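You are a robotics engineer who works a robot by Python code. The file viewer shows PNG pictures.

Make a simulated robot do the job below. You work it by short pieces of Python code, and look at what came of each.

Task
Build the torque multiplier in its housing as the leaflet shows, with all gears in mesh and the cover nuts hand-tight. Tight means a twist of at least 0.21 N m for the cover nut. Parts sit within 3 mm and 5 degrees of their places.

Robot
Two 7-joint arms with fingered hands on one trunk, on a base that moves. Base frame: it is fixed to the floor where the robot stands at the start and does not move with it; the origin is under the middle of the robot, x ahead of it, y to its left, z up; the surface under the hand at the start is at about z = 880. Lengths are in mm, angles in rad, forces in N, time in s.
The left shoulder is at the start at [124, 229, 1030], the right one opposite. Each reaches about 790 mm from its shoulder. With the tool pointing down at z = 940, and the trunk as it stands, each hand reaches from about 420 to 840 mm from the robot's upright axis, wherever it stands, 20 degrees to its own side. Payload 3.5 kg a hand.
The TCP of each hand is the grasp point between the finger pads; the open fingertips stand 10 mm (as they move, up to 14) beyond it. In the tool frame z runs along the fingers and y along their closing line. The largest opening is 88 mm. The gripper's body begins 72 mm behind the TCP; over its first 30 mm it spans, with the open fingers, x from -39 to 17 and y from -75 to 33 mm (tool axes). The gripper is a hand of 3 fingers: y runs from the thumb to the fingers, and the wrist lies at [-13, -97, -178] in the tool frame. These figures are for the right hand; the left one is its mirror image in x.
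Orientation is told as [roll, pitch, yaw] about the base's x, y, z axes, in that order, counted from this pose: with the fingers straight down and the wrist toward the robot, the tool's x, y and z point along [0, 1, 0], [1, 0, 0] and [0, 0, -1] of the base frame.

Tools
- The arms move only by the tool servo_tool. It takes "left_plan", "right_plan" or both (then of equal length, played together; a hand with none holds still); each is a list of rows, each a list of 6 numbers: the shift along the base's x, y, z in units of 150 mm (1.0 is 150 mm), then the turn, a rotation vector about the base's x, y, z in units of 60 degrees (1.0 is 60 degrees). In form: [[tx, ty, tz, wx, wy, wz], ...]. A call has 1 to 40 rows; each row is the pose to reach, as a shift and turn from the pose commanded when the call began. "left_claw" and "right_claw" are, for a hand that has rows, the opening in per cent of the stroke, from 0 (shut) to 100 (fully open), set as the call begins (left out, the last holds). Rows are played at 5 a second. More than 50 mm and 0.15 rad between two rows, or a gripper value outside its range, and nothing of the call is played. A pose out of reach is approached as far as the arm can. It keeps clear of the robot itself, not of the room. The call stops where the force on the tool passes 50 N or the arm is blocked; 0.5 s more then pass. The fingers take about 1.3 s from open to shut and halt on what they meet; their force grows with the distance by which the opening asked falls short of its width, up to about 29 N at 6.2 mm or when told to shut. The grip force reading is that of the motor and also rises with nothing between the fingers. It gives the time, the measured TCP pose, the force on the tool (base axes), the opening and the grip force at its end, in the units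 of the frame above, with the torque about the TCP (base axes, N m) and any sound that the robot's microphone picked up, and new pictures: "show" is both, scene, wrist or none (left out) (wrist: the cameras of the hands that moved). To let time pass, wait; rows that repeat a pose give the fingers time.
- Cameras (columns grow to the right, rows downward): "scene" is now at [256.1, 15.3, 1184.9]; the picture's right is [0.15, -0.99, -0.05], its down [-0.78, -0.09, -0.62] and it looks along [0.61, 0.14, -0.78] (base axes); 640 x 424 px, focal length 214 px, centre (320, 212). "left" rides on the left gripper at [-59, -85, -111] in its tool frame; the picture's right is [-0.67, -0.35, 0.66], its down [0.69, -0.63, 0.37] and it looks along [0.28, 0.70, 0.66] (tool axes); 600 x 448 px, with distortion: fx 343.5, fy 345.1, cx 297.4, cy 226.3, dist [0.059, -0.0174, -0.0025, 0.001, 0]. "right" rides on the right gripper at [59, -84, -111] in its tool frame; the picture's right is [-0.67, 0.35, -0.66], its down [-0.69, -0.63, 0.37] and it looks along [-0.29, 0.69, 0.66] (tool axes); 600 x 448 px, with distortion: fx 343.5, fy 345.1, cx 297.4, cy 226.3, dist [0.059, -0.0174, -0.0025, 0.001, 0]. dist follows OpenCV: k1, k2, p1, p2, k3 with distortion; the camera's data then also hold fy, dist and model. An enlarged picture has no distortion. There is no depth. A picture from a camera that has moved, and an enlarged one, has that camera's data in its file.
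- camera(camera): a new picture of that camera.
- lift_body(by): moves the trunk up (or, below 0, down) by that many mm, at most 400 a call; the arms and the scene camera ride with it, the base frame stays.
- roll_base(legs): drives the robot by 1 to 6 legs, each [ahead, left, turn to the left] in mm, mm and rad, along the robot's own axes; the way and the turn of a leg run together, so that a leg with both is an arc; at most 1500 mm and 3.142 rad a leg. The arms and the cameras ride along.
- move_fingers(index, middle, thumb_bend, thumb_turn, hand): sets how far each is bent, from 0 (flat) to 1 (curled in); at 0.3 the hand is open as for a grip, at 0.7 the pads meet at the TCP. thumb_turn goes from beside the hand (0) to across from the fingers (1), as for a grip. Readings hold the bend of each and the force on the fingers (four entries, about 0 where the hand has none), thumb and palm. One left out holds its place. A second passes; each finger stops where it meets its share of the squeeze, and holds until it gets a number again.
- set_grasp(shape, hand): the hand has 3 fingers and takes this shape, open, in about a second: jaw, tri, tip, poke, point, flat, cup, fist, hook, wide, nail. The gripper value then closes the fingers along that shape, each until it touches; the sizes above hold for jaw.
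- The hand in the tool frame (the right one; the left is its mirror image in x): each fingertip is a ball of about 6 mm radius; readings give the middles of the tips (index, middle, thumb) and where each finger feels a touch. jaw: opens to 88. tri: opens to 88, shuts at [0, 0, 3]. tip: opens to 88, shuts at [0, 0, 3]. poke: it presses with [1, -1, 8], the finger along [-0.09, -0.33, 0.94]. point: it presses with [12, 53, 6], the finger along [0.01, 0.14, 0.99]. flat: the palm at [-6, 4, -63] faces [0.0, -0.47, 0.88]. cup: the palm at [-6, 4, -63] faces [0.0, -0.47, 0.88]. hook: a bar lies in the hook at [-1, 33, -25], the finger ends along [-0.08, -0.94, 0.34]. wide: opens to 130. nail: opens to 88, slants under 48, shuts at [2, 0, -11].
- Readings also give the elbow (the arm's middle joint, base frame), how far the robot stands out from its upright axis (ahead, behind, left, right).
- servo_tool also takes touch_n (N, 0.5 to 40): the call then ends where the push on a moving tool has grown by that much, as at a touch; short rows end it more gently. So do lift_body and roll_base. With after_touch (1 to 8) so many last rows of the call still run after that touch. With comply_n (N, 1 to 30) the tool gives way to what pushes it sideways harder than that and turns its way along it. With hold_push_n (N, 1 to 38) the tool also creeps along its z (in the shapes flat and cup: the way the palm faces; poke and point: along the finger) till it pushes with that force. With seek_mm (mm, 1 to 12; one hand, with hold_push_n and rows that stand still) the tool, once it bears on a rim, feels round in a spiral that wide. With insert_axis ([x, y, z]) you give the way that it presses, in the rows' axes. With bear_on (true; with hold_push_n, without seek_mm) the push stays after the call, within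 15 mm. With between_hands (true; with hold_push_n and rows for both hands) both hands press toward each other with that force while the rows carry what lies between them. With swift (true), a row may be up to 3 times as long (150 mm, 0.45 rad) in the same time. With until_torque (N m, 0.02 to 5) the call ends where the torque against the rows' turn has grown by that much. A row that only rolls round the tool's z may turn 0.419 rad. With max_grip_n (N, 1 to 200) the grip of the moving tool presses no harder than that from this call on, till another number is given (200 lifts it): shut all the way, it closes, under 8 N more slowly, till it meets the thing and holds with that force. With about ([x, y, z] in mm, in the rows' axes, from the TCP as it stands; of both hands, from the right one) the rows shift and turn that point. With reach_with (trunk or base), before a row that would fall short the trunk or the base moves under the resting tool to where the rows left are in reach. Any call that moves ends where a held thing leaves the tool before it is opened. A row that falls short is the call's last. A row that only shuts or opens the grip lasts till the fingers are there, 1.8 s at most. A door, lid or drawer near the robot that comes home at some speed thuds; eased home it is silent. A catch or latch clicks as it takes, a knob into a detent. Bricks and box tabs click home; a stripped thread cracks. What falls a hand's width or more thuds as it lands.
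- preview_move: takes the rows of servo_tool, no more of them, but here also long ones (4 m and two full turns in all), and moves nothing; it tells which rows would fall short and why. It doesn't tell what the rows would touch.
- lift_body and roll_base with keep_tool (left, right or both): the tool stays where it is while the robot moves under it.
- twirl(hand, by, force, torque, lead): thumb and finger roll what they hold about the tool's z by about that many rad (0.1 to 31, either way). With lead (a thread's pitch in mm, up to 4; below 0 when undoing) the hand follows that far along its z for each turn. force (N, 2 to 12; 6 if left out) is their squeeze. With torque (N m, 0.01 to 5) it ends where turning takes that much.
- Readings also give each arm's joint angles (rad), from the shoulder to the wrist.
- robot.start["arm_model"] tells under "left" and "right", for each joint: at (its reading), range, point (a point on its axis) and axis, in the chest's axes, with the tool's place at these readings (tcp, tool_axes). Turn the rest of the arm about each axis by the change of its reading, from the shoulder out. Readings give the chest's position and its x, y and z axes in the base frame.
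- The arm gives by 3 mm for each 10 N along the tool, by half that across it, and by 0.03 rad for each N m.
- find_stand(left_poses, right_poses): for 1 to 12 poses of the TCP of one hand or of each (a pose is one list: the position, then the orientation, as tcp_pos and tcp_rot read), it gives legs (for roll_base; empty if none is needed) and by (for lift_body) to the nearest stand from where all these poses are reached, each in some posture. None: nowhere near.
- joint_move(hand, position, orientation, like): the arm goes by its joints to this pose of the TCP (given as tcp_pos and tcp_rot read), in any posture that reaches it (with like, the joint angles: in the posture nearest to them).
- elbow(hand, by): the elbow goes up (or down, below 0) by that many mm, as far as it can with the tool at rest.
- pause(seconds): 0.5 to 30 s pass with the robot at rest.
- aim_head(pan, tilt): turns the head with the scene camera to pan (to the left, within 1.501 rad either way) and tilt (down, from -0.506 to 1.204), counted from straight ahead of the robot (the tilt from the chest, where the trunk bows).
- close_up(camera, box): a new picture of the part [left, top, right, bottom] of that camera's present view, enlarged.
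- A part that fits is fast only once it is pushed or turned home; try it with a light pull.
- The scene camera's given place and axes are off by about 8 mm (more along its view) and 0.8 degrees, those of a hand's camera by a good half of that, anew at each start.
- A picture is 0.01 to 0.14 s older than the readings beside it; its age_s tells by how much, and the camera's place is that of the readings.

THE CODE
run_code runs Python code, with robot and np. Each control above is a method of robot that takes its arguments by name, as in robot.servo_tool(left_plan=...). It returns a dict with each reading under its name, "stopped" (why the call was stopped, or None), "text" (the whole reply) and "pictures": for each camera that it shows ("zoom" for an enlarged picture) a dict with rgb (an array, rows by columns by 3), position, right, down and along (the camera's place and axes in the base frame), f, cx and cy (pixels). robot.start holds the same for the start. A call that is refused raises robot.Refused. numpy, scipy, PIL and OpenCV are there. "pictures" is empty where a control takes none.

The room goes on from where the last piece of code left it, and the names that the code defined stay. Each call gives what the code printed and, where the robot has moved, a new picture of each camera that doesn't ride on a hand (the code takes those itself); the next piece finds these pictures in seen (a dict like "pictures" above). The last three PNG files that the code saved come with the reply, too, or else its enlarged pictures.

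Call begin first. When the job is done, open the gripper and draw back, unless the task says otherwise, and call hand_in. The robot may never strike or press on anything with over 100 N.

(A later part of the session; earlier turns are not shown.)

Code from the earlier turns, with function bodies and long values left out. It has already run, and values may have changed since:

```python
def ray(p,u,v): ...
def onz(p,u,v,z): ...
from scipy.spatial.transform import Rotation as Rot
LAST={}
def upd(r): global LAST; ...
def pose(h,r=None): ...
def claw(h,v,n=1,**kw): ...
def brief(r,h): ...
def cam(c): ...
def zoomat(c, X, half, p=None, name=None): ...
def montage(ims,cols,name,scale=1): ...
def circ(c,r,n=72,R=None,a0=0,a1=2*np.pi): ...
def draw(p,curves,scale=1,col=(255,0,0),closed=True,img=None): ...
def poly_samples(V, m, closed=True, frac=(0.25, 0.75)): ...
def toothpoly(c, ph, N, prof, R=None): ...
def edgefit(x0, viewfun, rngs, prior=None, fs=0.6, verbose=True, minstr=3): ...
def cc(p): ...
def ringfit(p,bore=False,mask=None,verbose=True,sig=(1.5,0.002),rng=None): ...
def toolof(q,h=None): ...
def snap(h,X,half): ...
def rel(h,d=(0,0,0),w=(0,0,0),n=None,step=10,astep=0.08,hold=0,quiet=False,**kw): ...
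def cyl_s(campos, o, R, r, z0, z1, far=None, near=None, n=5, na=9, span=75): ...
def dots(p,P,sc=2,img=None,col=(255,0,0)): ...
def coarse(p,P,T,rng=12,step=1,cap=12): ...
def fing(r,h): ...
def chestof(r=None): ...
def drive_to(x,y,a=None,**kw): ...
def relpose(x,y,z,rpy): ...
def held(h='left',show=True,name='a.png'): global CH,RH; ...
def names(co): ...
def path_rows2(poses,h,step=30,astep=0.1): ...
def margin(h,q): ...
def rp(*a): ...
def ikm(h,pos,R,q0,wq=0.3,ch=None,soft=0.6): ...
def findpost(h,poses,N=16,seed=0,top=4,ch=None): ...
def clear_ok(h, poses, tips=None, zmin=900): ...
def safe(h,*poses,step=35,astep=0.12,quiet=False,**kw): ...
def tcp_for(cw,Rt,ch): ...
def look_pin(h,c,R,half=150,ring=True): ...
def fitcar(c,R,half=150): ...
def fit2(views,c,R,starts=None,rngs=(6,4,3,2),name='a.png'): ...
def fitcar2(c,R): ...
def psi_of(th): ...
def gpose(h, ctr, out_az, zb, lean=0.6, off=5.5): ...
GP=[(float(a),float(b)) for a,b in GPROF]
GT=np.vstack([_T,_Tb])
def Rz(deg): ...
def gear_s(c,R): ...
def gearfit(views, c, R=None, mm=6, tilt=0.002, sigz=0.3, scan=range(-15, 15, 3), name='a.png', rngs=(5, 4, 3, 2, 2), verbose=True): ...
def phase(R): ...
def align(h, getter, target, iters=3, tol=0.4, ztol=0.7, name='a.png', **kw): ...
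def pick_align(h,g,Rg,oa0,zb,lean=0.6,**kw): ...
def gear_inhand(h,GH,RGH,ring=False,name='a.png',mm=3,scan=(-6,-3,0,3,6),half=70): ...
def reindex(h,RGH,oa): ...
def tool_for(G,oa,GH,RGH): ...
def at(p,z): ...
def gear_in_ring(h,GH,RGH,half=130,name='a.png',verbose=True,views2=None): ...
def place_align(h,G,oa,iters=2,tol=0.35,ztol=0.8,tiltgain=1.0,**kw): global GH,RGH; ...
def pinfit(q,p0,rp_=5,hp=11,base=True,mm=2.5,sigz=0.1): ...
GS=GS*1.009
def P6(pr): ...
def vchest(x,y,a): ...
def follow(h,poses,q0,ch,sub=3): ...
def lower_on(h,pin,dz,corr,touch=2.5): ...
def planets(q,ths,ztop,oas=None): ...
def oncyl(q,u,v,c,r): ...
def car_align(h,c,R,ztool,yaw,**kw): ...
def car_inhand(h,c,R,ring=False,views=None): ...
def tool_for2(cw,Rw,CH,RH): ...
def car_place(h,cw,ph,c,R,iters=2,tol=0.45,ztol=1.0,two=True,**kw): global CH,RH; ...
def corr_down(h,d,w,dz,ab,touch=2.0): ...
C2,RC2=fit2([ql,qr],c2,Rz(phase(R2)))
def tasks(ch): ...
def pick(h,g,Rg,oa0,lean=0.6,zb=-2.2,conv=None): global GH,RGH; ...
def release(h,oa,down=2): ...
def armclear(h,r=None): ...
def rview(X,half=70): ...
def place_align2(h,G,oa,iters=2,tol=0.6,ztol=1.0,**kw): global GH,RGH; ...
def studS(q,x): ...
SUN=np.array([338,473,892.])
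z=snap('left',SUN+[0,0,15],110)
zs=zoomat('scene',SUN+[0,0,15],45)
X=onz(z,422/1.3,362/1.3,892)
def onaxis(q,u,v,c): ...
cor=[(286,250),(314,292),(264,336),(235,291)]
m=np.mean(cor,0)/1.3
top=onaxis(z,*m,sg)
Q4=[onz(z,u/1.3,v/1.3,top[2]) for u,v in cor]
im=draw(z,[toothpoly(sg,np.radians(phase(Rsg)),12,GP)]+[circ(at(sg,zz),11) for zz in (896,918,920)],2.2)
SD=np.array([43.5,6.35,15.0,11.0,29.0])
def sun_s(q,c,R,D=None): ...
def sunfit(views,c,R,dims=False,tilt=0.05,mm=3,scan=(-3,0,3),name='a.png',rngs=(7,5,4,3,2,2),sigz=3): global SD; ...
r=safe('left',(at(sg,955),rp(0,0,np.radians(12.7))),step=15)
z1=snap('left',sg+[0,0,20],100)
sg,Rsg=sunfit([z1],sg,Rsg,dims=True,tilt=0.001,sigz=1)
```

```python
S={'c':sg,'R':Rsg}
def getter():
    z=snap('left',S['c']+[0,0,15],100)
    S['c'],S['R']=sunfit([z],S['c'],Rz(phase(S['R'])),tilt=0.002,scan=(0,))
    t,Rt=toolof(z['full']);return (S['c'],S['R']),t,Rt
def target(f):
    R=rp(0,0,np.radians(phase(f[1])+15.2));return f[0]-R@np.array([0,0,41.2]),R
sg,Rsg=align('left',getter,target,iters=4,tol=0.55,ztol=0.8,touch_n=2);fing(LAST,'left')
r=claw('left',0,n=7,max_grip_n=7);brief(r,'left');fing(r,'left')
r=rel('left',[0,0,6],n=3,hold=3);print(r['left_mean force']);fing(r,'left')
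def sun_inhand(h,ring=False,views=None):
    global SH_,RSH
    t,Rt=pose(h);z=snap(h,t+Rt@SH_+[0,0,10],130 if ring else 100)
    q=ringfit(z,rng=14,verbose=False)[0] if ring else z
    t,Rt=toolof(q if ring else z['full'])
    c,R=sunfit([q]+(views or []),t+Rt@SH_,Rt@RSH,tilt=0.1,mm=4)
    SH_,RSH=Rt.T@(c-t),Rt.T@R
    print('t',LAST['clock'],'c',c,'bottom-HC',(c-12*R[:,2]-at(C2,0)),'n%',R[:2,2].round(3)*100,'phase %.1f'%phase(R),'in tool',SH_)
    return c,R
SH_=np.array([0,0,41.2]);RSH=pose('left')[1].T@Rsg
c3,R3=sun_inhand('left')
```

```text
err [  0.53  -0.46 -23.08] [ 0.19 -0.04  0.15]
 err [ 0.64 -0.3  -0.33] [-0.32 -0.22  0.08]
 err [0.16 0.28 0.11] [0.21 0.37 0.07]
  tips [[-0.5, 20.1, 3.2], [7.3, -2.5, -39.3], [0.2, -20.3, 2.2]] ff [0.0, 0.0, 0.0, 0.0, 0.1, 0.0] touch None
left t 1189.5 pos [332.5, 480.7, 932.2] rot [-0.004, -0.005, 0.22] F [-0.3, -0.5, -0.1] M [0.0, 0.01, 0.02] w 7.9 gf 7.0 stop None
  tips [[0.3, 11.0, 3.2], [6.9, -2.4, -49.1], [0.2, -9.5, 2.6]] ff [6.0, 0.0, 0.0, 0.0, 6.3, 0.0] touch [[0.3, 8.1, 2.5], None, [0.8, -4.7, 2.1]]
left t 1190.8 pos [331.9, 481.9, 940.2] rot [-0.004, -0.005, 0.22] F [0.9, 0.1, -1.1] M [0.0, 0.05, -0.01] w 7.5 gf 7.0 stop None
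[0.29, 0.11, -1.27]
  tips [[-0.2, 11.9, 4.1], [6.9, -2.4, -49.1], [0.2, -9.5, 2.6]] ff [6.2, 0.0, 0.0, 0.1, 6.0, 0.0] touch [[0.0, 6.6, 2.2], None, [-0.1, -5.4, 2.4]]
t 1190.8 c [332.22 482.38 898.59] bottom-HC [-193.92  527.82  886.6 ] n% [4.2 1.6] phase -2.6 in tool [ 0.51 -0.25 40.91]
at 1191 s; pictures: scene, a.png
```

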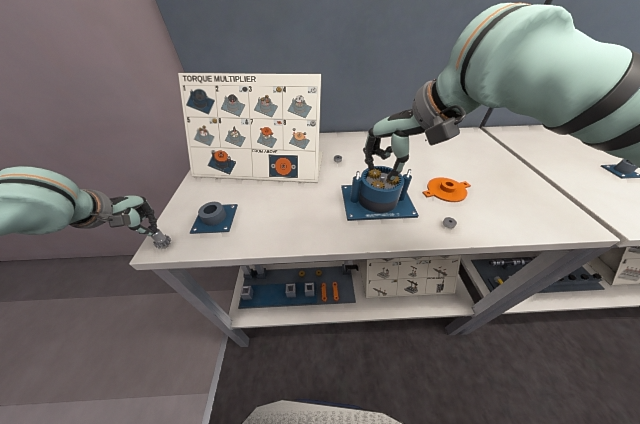

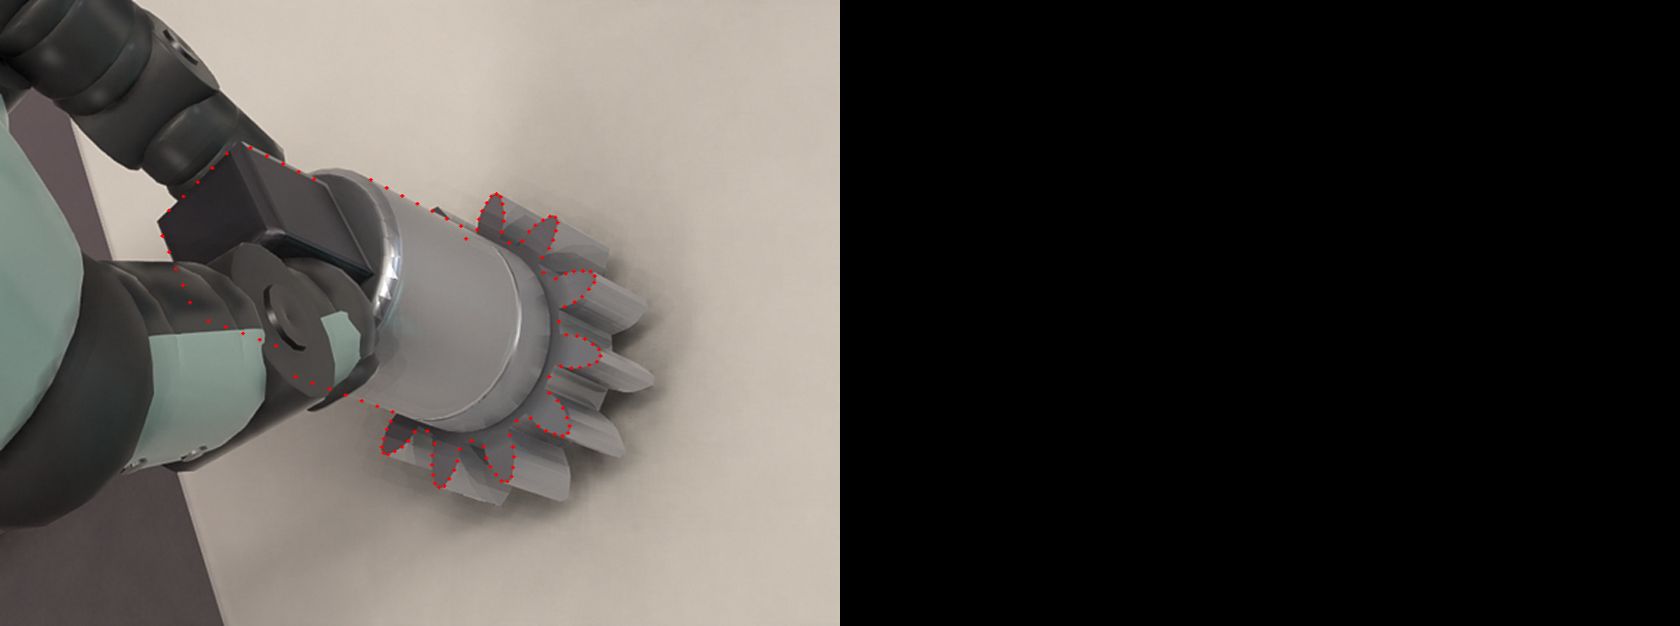

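```python
r=upd(robot.pause(seconds=4));fing(r,'left')
s0=SH_.copy();c3,R3=sun_inhand('left')
if np.linalg.norm(SH_-s0)<0.8:
    t,Rt=pose('left')
    r=rel('left',[5,-5,50],step=12,quiet=True)
    r=safe('left',(np.array([420,330,1000.]),Rt),(np.array([430,250,1065.]),Rt),step=25);fing(r,'left')
    r=drive_to(-10,-210,0.0);brief(r,'left');fing(r,'left');brief(r,'right')
    c3,R3=sun_inhand('left')
```

```text
tips [[0.0, 10.8, 3.1], [6.9, -2.4, -49.1], [0.2, -9.5, 2.6]] ff [6.1, 0.1, 0.0, 0.0, 6.0, 0.0] touch [[0.3, 7.7, 2.7], None, [0.5, -6.2, 2.5]]
t 1194.8 c [333.29 482.17 898.78] bottom-HC [-192.51  527.65  886.78] n% [1.5 1.2] phase -2.7 in tool [ 0.28  0.37 40.42]
at 1195 s; pictures: scene, a.png
```

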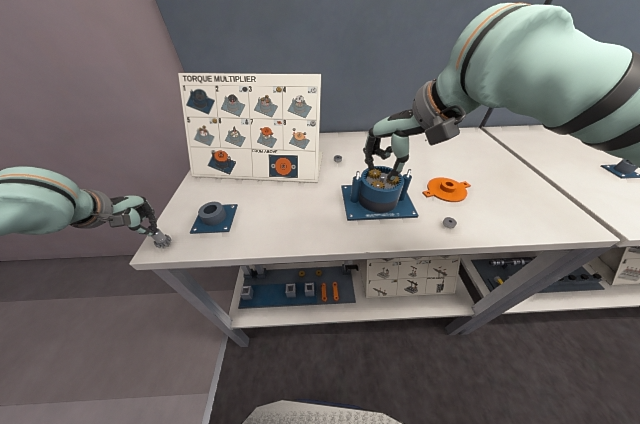

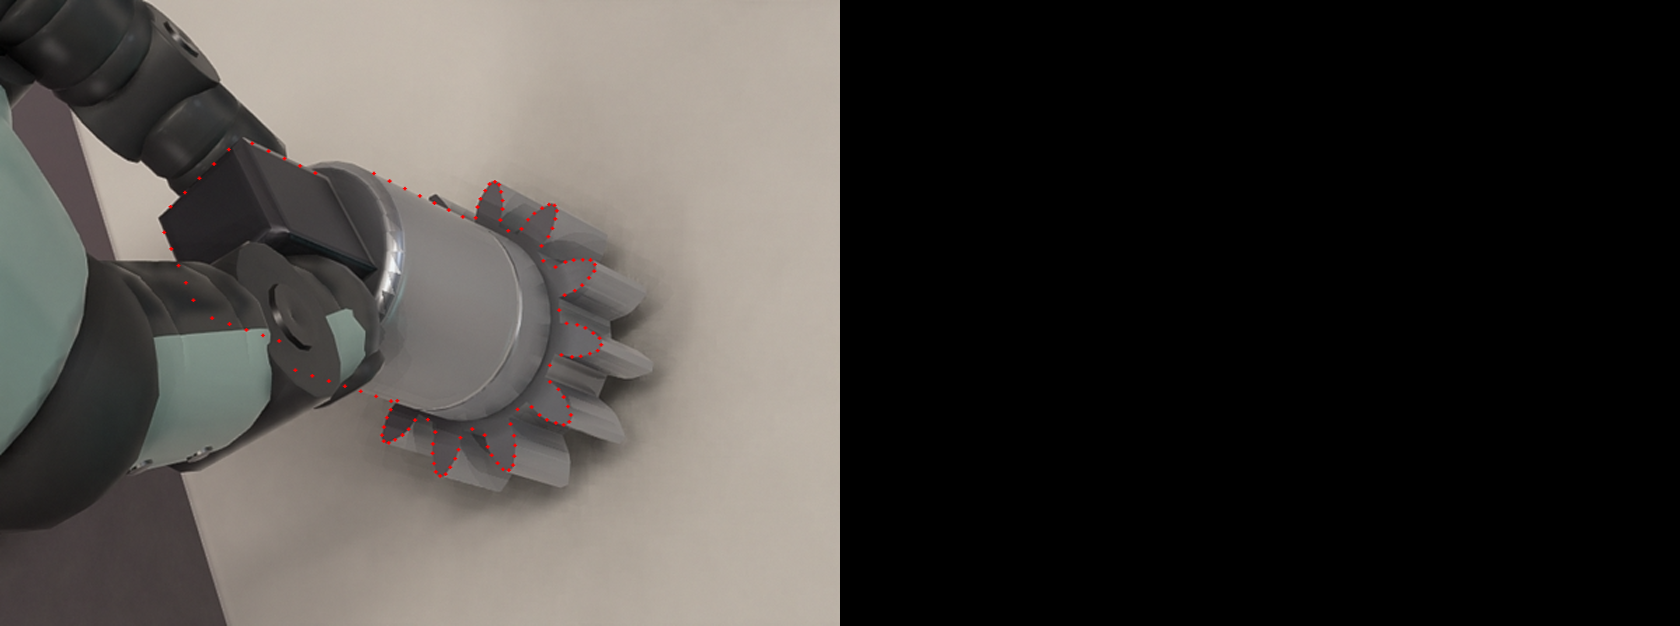

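```python
t,Rt=pose('left')
r=rel('left',[5,-5,50],step=12,quiet=True)
r=safe('left',(np.array([420,330,1000.]),Rt),(np.array([430,250,1065.]),Rt),step=25);fing(r,'left')
r=drive_to(-10,-210,0.0);brief(r,'left');fing(r,'left');brief(r,'right')
c3,R3=sun_inhand('left')
```

```text
left t 1199.2 pos [429.5, 248.3, 1063.9] rot [-0.004, -0.005, 0.22] F [-0.3, -0.5, -1.4] M [0.02, 0.03, 0.03] w 10.4 gf 7.1 stop None
  q [1.862, 1.239, -1.258, 1.946, 1.85, -1.819, 1.932]
  tips [[0.0, 10.8, 3.1], [6.9, -2.4, -49.1], [0.2, -9.5, 2.6]] ff [6.1, 0.0, 0.0, 0.1, 6.2, 0.0] touch [[-0.3, 8.0, 2.9], None, [0.3, -5.8, 1.8]]
base [-10.4, -211.6, 0.0] None
left t 1202.1 pos [535.9, -14.3, 1063.3] rot [-0.005, -0.004, 0.228] F [-0.1, -0.8, -2.9] M [-0.01, -0.03, -0.01] w 8.7 gf 7.4 stop None
  tips [[0.0, 10.8, 3.1], [6.9, -2.4, -49.1], [-1.2, -10.6, 3.2]] ff [5.9, 0.0, 0.0, 0.1, 6.0, 0.0] touch [[-0.5, 6.5, 2.6], None, [-1.5, -6.0, 3.1]]
right t 1202.1 pos [501.0, -272.3, 1080.0] rot [-0.003, 0.0, 0.818] F [0.1, 0.5, 0.0] M [-0.03, -0.01, 0.01] w 31.7 gf 0.0 stop None
t 1202.1 c [ 537.62  -13.99 1022.1 ] bottom-HC [  12.27   31.57 1010.1 ] n% [-2.3  0.5] phase 1.5 in tool [-0.43  1.67 40.9 ]
at 1202 s; pictures: scene, a.png
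```

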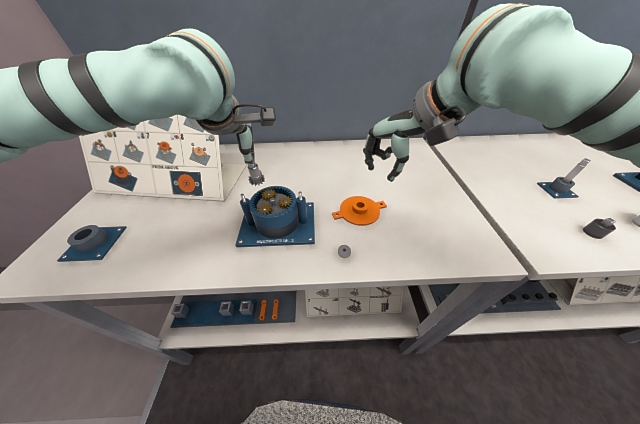

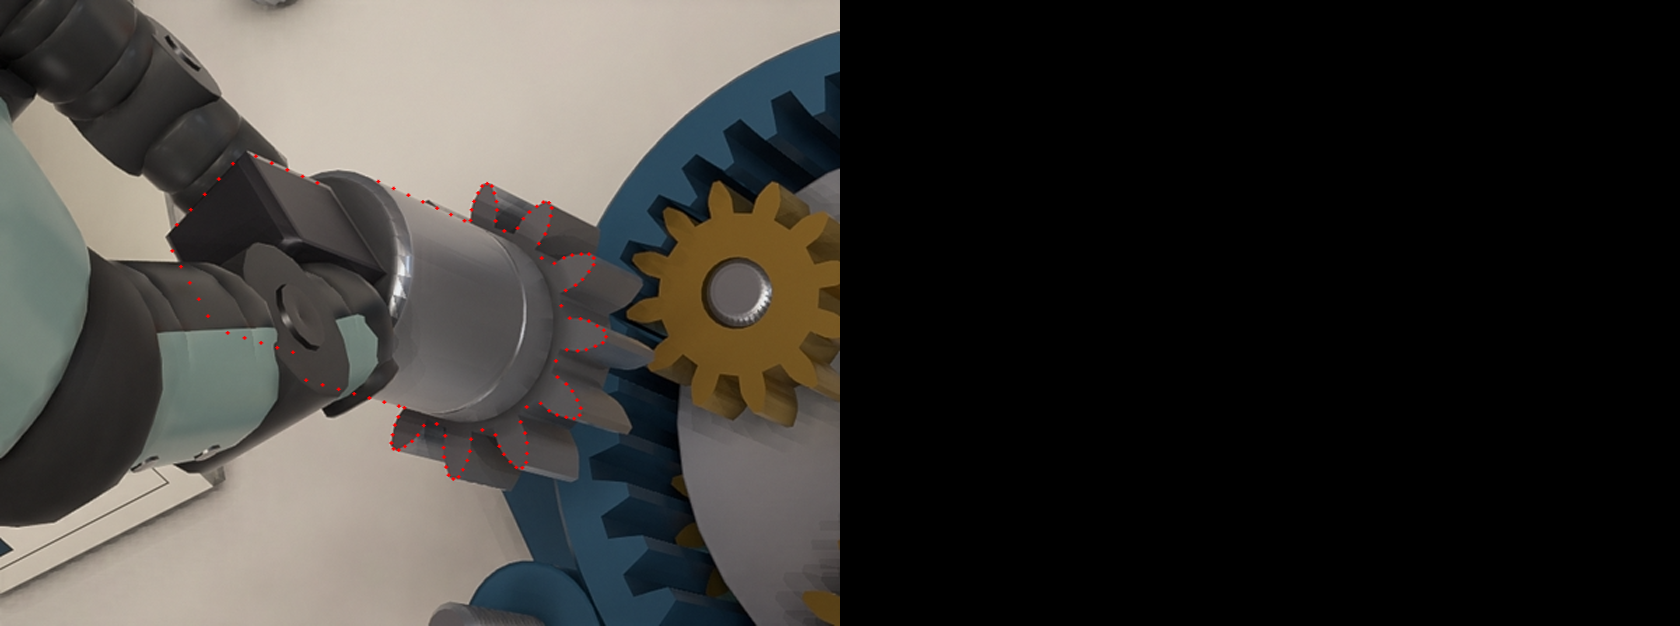

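```python
PH3=7.8
r=safe('right',(np.array([560,-205,1050.]),rp(0,0,1.35)))
def sun_place(zt,iters=2,tol=0.55,gain=1.0,**kw):
    for it in range(iters+1):
        t,Rt=pose('left')
        c,R=sun_inhand('left',ring=True,views=[rview(t+Rt@SH_+[0,0,3],100)])
        bot=c-12*R[:,2];d=at(C2,zt-12)-bot;w=Rot.from_matrix(Rz(PH3)@R.T).as_rotvec()
        print('   err',d,np.degrees(w))
        if (np.linalg.norm(d[:2])<tol and abs(d[2])<1.2 and abs(w[2])<0.025 and np.linalg.norm(w[:2])<0.03) or it==iters: break
        w[:2]*=0.7
        r=rel('left',d*[gain,gain,1],w,n=max(2,int(np.ceil(np.linalg.norm(d)/4.5))),hold=1,quiet=True,about=[float(a) for a in Rt@SH_+[0,0,-12]],**kw)
        if r['stopped']: brief(r,'left');break
    return c,R,d,w
pos,Rf=tool_for2(at(C2,1005),Rz(PH3),SH_,RSH)
r=safe('left',(pos+[0,0,15],Rf),(pos,Rf),step=15)
c3,R3,d,w=sun_place(985,iters=3,touch_n=2)
```

```text
right t 1203.6 pos [559.3, -203.5, 1050.5] rot [0.0, 0.002, 1.357] F [-0.6, -0.7, 0.6] M [0.0, -0.02, 0.05] w 31.7 gf 0.0 stop None
  q [1.674, 0.661, -0.883, 1.316, 2.176, -1.587, 0.119]
left t 1204.9 pos [525.1, -46.1, 1046.5] rot [0.006, 0.022, 0.343] F [-0.7, 0.5, -2.1] M [0.0, -0.01, -0.01] w 9.0 gf 7.3 stop None
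  q [1.934, 1.133, -1.354, 1.95, 1.906, -1.915, 2.189]
t 1204.9 c [ 525.8   -45.74 1006.04] bottom-HC [  0.03   0.02 994.04] n% [ 1.2 -1.1] phase 3.1 in tool [ 0.58  1.13 40.15]
   err [ -0.03  -0.02 -21.04] [-0.6  -0.72  4.75]
t 1206.2 c [525.66 -46.04 985.46] bottom-HC [  0.04  -0.43 973.46] n% [-0.1  0.1] phase 8.9 in tool [ 0.05  1.04 40.27]
   err [-0.04  0.43 -0.46] [ 0.03  0.04 -1.13]
at 1206 s; pictures: scene, a.png
```

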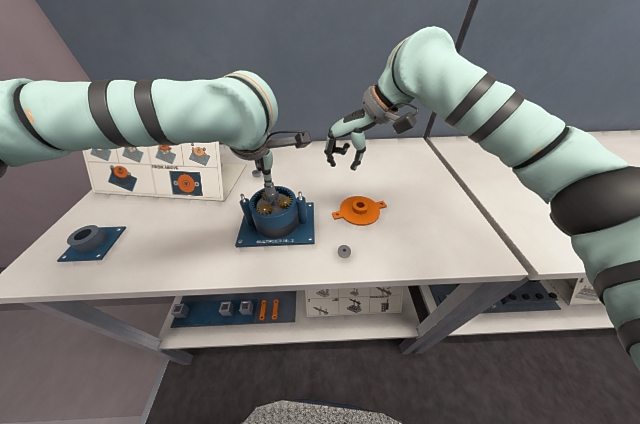

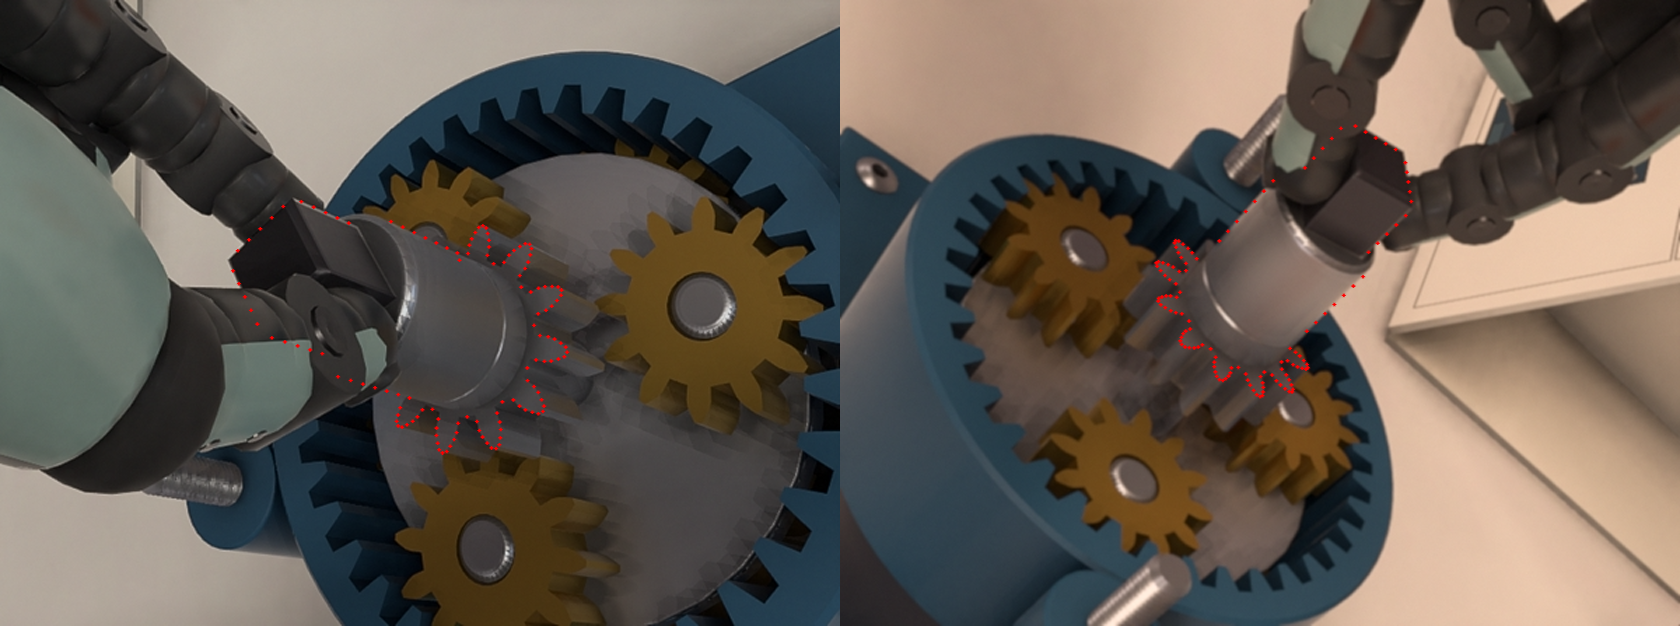

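```python
t,Rt=pose('left')
r=corr_down('left',[0,0.3,0],np.radians([0,0,-0.8]),13,Rt@SH_+[0,0,-12],touch=2.2)
c3,R3,d,w=sun_place(965,iters=0)
```

```text
left t 1209.7 pos [523.8, -47.1, 1012.8] rot [-0.007, 0.014, 0.406] F [0.2, 0.7, -1.6] M [-0.02, -0.04, 0.01] w 9.5 gf 6.4 stop None
  tips [[0.1, 10.2, 3.7], [6.9, -2.4, -49.1], [-0.6, -9.7, 2.7]] ff [6.3, 0.0, 0.0, 0.0, 6.1, 0.0] touch [[0.2, 7.2, 3.2], None, [0.1, -5.7, 2.4]]
t 1209.7 c [525.31 -45.85 972.19] bottom-HC [ -0.07  -0.14 960.2 ] n% [-2.1 -0.7] phase 8.2 in tool [-0.04  1.84 40.09]
   err [ 0.07  0.14 -7.2 ] [-0.41  1.18 -0.39]
at 1210 s; pictures: scene, a.png
```

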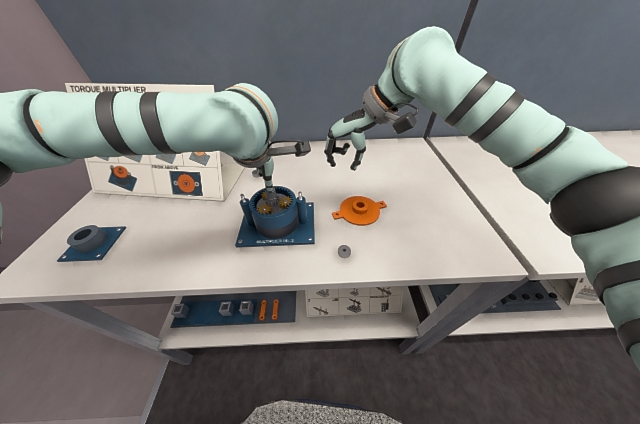

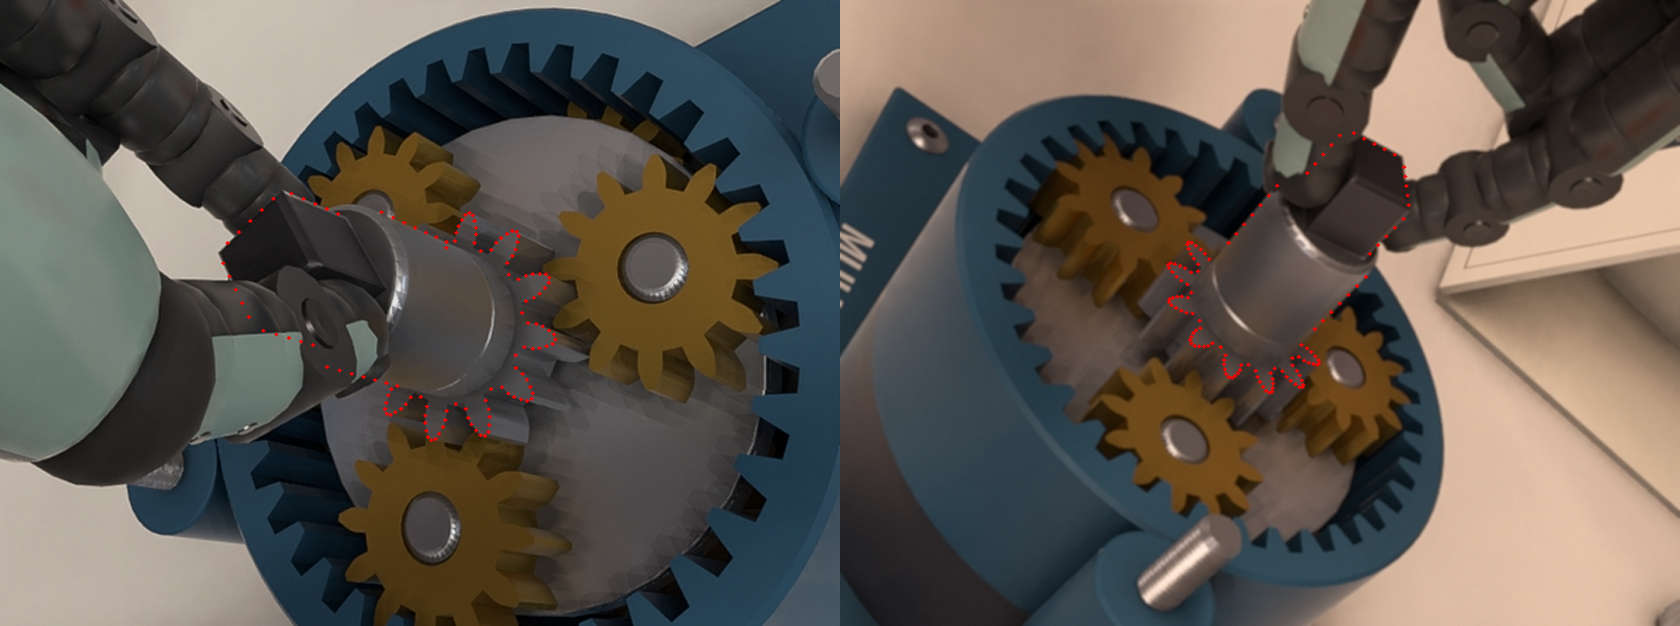

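```python
import inspect
print(pose('left'))
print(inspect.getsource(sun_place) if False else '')
r=rel('left',[0,0,-9],n=9,touch_n=3)
print(pose('left')[0])
try:
    print(sun_place(965,iters=0))
except Exception as e:
    print('err',e)
```

```text
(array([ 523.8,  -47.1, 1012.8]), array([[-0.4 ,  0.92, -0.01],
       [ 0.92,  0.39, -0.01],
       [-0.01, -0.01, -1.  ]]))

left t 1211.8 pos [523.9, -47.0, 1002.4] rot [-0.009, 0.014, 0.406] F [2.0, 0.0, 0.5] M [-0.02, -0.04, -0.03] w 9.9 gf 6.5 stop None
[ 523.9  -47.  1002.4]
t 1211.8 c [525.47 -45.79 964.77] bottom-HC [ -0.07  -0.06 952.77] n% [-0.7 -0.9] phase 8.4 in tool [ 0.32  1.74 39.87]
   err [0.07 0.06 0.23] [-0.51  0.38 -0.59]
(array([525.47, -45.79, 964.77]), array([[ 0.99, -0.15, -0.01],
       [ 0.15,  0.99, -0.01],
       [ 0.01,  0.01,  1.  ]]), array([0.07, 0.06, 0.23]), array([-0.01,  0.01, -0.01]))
at 1212 s; pictures: scene, a.png
```

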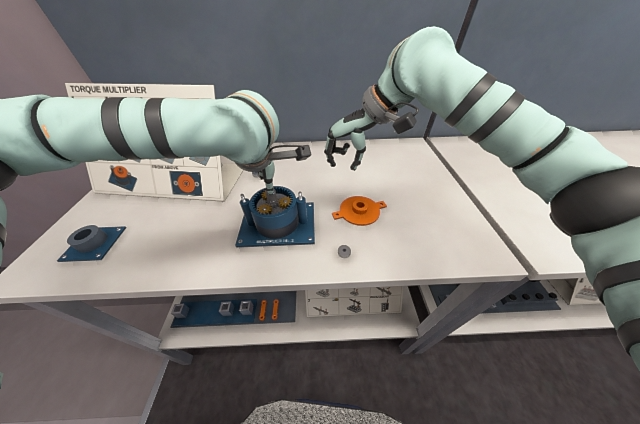

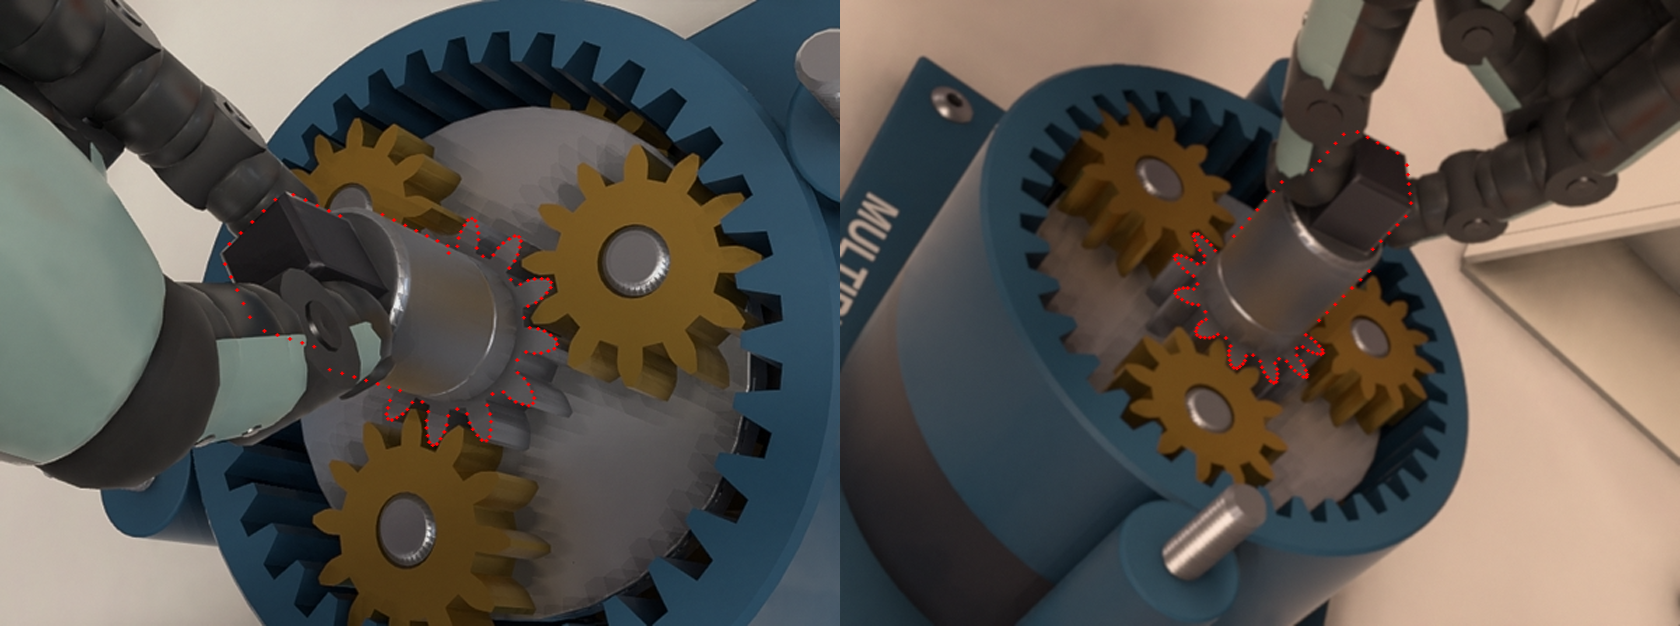

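```python
r=claw('left',30,n=5)
r=rel('left',[0,0,45],n=8)
try:
    print(sun_place(965,iters=0))
except Exception as e:
    print('err',e)
```

```text
left t 1215.8 pos [524.0, -46.6, 1049.2] rot [-0.009, 0.014, 0.408] F [0.6, 0.1, 0.2] M [-0.02, -0.02, 0.04] w 27.2 gf 0.1 stop None
t 1215.8 c [ 527.84  -49.24 1007.59] bottom-HC [  2.21  -3.29 995.6 ] n% [ 0.1 -2.7] phase 12.5 in tool [-4.45  3.02 40.87]
   err [ -2.21   3.29 -42.6 ] [-1.57  0.02 -4.68]
(array([ 527.84,  -49.24, 1007.59]), array([[ 0.98, -0.22,  0.  ],
       [ 0.22,  0.98, -0.03],
       [ 0.01,  0.03,  1.  ]]), array([ -2.21,   3.29, -42.6 ]), array([-0.03,  0.  , -0.08]))
at 1216 s; pictures: scene, a.png
```

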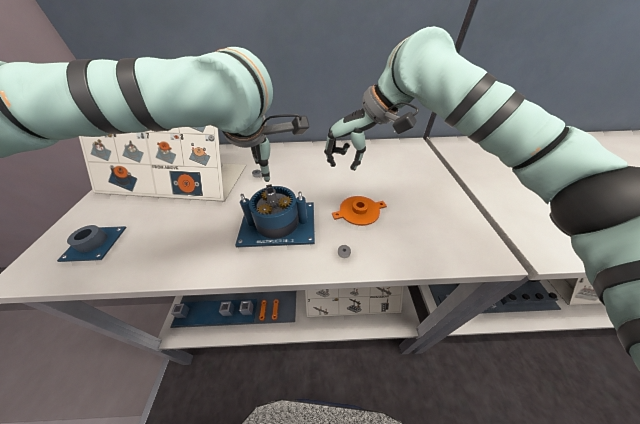

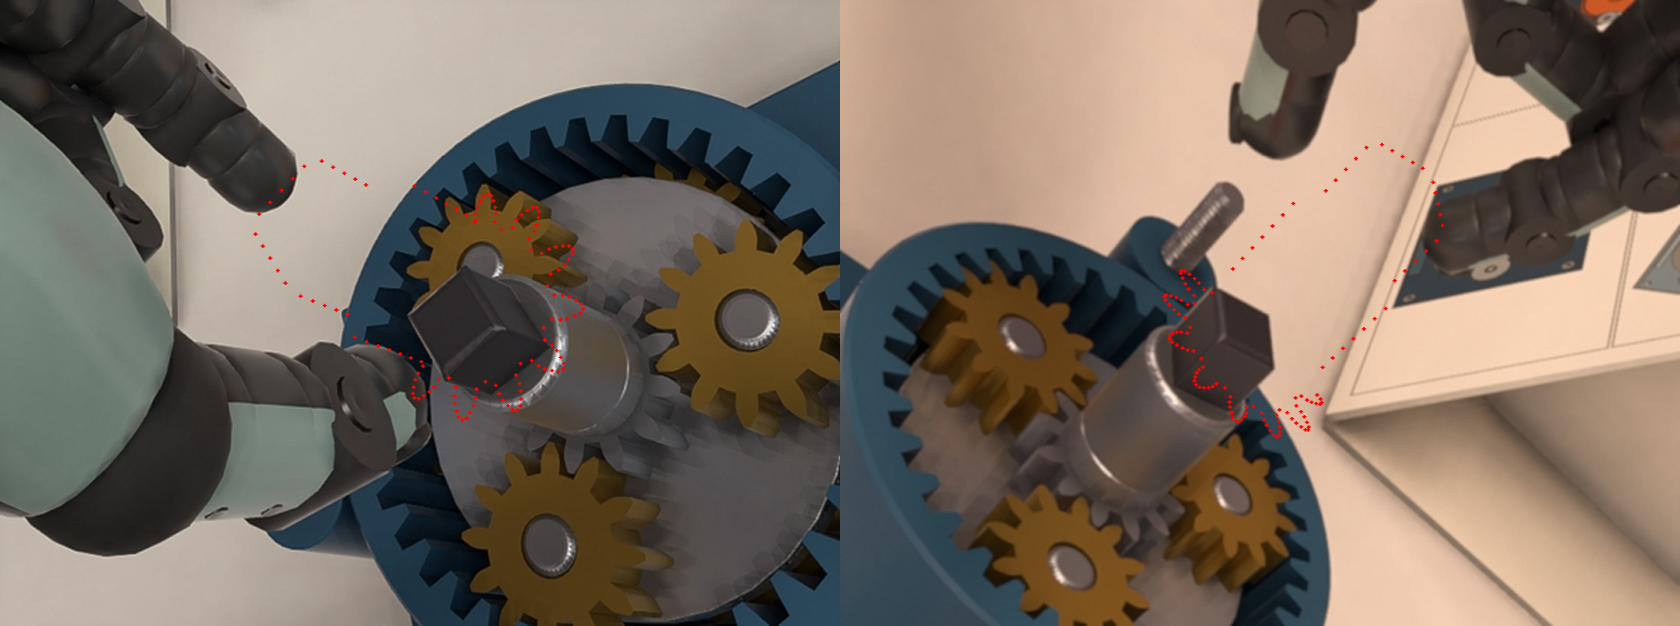

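```python
import inspect
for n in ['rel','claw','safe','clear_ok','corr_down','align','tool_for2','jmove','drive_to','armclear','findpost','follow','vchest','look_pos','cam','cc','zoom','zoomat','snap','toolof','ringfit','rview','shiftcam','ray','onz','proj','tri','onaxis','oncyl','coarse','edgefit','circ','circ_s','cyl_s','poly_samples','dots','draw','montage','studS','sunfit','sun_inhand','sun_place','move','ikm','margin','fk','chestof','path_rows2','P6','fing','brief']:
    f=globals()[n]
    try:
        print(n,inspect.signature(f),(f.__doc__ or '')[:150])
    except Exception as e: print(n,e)
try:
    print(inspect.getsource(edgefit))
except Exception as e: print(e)
r=rel('left',[0,0,30],n=4)
```

```text
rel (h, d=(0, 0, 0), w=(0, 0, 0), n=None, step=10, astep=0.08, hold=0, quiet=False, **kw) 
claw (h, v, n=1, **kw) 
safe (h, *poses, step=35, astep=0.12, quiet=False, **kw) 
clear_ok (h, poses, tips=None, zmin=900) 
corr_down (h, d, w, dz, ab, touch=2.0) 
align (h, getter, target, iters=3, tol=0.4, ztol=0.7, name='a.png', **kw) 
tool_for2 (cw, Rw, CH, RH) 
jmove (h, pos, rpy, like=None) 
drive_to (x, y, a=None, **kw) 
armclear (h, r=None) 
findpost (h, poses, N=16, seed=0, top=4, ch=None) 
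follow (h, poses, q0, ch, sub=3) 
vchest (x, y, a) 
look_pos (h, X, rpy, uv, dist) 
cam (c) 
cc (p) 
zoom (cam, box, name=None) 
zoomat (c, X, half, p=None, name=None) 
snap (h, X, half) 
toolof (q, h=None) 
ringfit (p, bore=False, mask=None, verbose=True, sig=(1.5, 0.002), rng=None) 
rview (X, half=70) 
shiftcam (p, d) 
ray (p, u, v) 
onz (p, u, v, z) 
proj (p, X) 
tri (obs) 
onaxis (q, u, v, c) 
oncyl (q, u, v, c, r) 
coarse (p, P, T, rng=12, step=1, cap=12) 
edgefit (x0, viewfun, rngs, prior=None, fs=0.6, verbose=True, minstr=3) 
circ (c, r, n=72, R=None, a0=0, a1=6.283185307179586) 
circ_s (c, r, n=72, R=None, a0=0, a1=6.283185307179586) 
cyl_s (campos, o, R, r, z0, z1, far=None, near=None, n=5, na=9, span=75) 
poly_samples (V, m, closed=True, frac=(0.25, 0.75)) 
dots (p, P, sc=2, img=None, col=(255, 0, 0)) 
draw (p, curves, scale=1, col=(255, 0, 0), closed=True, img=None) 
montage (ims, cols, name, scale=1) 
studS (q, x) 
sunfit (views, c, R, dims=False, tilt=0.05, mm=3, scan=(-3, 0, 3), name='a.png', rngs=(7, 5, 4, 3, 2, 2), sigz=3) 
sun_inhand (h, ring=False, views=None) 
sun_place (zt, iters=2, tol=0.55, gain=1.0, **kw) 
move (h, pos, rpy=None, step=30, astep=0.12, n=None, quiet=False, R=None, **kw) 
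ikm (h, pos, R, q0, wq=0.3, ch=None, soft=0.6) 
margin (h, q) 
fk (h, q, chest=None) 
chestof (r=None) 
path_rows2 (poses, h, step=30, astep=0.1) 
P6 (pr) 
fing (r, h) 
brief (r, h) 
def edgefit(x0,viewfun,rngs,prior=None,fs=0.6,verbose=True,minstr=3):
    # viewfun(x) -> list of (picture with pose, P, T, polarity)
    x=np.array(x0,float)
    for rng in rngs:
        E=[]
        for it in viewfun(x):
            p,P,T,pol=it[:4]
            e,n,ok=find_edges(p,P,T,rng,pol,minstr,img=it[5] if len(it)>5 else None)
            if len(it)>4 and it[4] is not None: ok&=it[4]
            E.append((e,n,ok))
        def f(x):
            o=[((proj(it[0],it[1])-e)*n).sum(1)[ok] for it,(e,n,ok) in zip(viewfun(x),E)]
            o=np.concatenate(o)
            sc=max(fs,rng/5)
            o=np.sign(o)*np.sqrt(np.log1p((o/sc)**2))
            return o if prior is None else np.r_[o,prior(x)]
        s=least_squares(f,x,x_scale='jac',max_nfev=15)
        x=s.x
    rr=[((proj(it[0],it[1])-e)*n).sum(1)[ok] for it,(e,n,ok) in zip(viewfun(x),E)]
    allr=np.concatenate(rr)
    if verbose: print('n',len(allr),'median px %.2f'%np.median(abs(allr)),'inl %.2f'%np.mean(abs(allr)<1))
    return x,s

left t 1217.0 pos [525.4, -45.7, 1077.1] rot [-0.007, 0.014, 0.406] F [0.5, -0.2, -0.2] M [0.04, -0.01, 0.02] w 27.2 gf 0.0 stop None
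at 1217 s; pictures: scene
```

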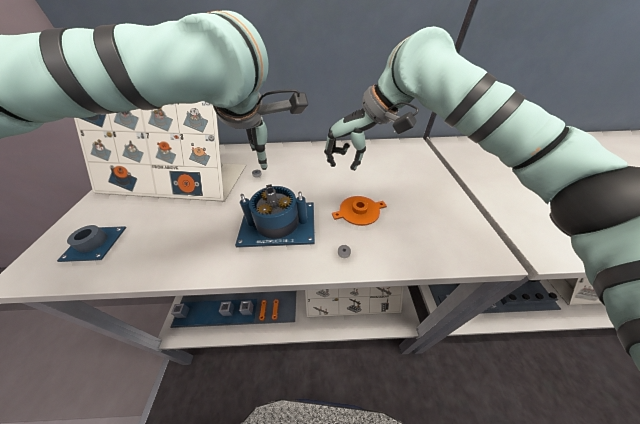

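```python
z1=robot.close_up(camera='scene',box=[80,125,230,205])['pictures']['zoom']
z2=robot.close_up(camera='scene',box=[320,180,420,266])['pictures']['zoom']
from PIL import Image
Image.fromarray(z1['rgb']).save('a.png');Image.fromarray(z2['rgb']).save('b.png')
```

```text
at 1217 s; pictures: a.png, b.png
```

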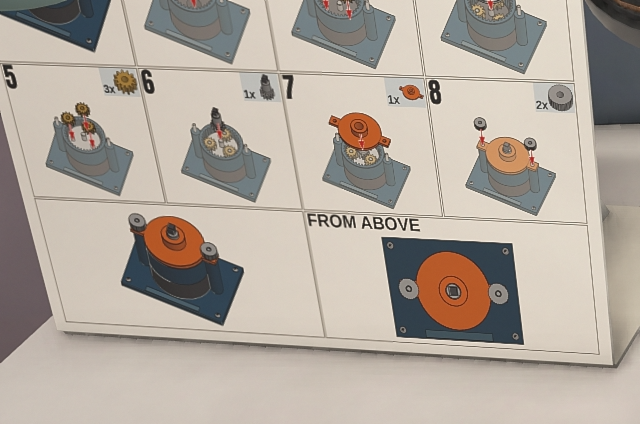

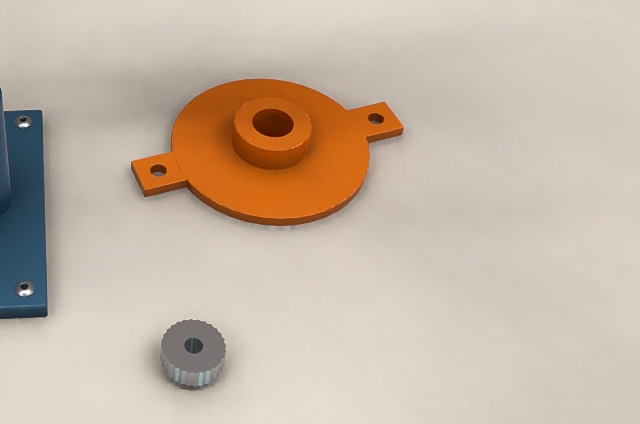

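```python
print(LAST['right_joint angles'],LAST['left_joint angles'],LAST['chest position'])
p=cc(dict(cam('right'),hand='right'))
Image.fromarray(dots(p,circ([600.8,-256.3,885],55,36),1.5)).save('a.png')
poses=[(np.array([600.8,-256.3,960]),rp(0,0,0.44)),(np.array([600.8,-256.3,894]),rp(0,0,0.44)),(np.array([600.8,-256.3,1040]),rp(0,0,0.44)),(np.array([525.6,-45.8,1040]),rp(0,0,0.14)),(np.array([525.6,-45.8,980]),rp(0,0,0.14))]
for h in ('right','left'):
    ms,qs=follow(h,[pose(h)]+poses,LAST[h+'_joint angles'],chestof(),sub=5)
    print(h,ms)
    if qs is not None: print(np.round(qs,2))
```

```text
[1.672, 0.665, -0.883, 1.319, 2.175, -1.585, 0.122] [2.025, 1.133, -1.377, 1.911, 2.004, -1.974, 2.248] [21.0, -209.3, 1105.3]
right [0.69 0.96 0.97 1.01 0.62 0.6 ]
[[ 1.67  0.66 -0.88  1.3   2.17 -1.59  0.11]
 [ 1.56  0.77 -1.09  1.55  1.52 -1.41  1.11]
 [ 1.45  0.74 -1.12  1.55  1.36 -1.3   1.1 ]
 [ 1.71  0.8  -1.05  1.5   1.7  -1.53  1.11]
 [ 2.03  0.22 -1.25  1.19  1.71 -1.76  1.83]
 [ 1.94  0.2  -1.32  1.24  1.59 -1.68  1.87]]
left [0.62 0.71 0.66 0.73 0.53 0.49]
[[ 2.01  1.12 -1.38  1.89  1.99 -1.97  2.23]
 [ 1.93  0.3  -1.47  1.11  1.73 -1.84  2.25]
 [ 1.83  0.26 -1.52  1.09  1.61 -1.74  2.27]
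 [ 2.05  0.33 -1.41  1.04  1.87 -1.95  2.2 ]
 [ 1.8   1.17 -1.23  1.98  1.79 -1.8   1.93]
 [ 1.51  1.09 -1.05  2.02  1.63 -1.89  1.98]]
at 1217 s; pictures: a.png
```

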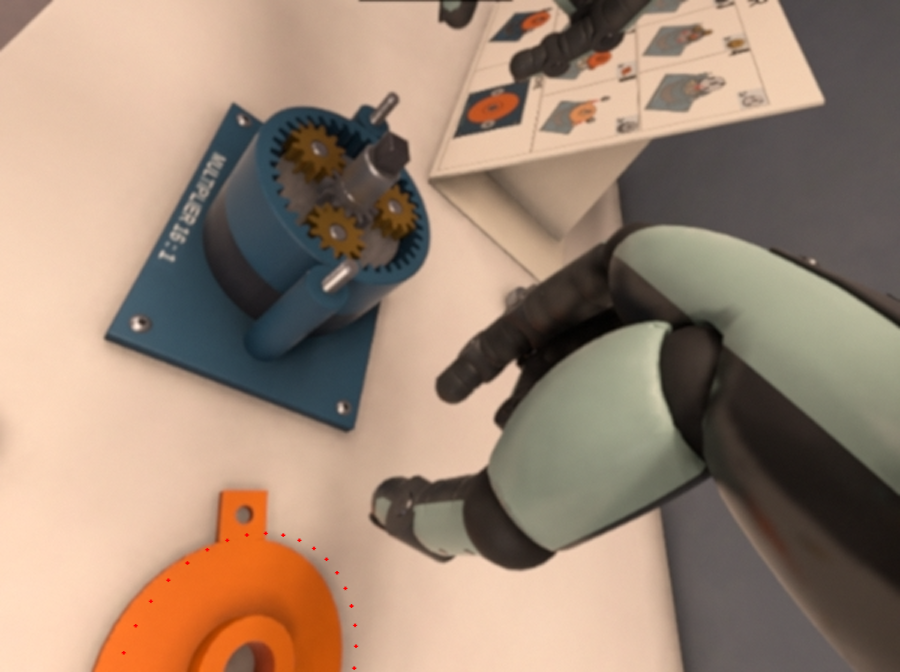

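```python
LV=(np.array([535,110,1065.]),rp(0,0,-1.0))
ms,qs=follow('left',[pose('left'),(np.array([520,40,1080.]),rp(0,0,-0.2)),LV],LAST['left_joint angles'],chestof(),sub=5);print(ms,np.round(qs,2))
r=safe('left',(np.array([520,40,1080.]),rp(0,0,-0.2)),LV);armclear('left')
r=upd(robot.set_grasp(shape='jaw',hand='right'))
r=safe('right',(np.array([590,-300,1010.]),rp(0,0,1.1)))
CV=np.array([597,-256.3,890.])
v1=snap('right',CV,190)
r=safe('right',(np.array([570,-275,990.]),rp(0,0,0.44)))
v2=snap('right',CV,190)
montage([v1,v2],2,'a.png',1.4)
```

```text
[0.62 0.58 0.51] [[ 2.01  1.12 -1.38  1.89  1.99 -1.97  2.23]
 [ 1.61  1.45 -0.97  1.94  1.93 -1.56  1.18]
 [ 1.15  1.19 -0.27  1.48  2.35 -1.98  0.17]]
left t 1220.2 pos [533.8, 110.5, 1064.6] rot [0.002, 0.0, -0.999] F [-1.0, -0.1, 0.3] M [0.0, -0.01, -0.01] w 27.2 gf 0.0 stop None
  q [1.426, 1.478, -0.86, 1.531, 2.508, -1.55, -0.115]
 elbow [ 226.  285. 1162.] wrist [ 486.  198. 1246.] [('stud1', 263), ('stud2', 355), ('hub', 297), ('leaflet', 192)]
right t 1222.5 pos [589.3, -298.9, 1008.2] rot [0.003, 0.0, 1.101] F [-0.4, -0.7, -0.3] M [0.02, 0.0, -0.01] w 87.7 gf 0.0 stop None
  q [1.508, 0.867, -0.86, 1.428, 2.056, -1.482, 0.175]
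right t 1224.0 pos [571.9, -277.0, 990.7] rot [-0.001, -0.001, 0.43] F [0.6, -0.1, -0.2] M [-0.01, -0.02, 0.02] w 87.7 gf 0.0 stop None
  q [1.602, 0.906, -1.082, 1.735, 1.602, -1.473, 1.215]
at 1224 s; pictures: scene, a.png
```

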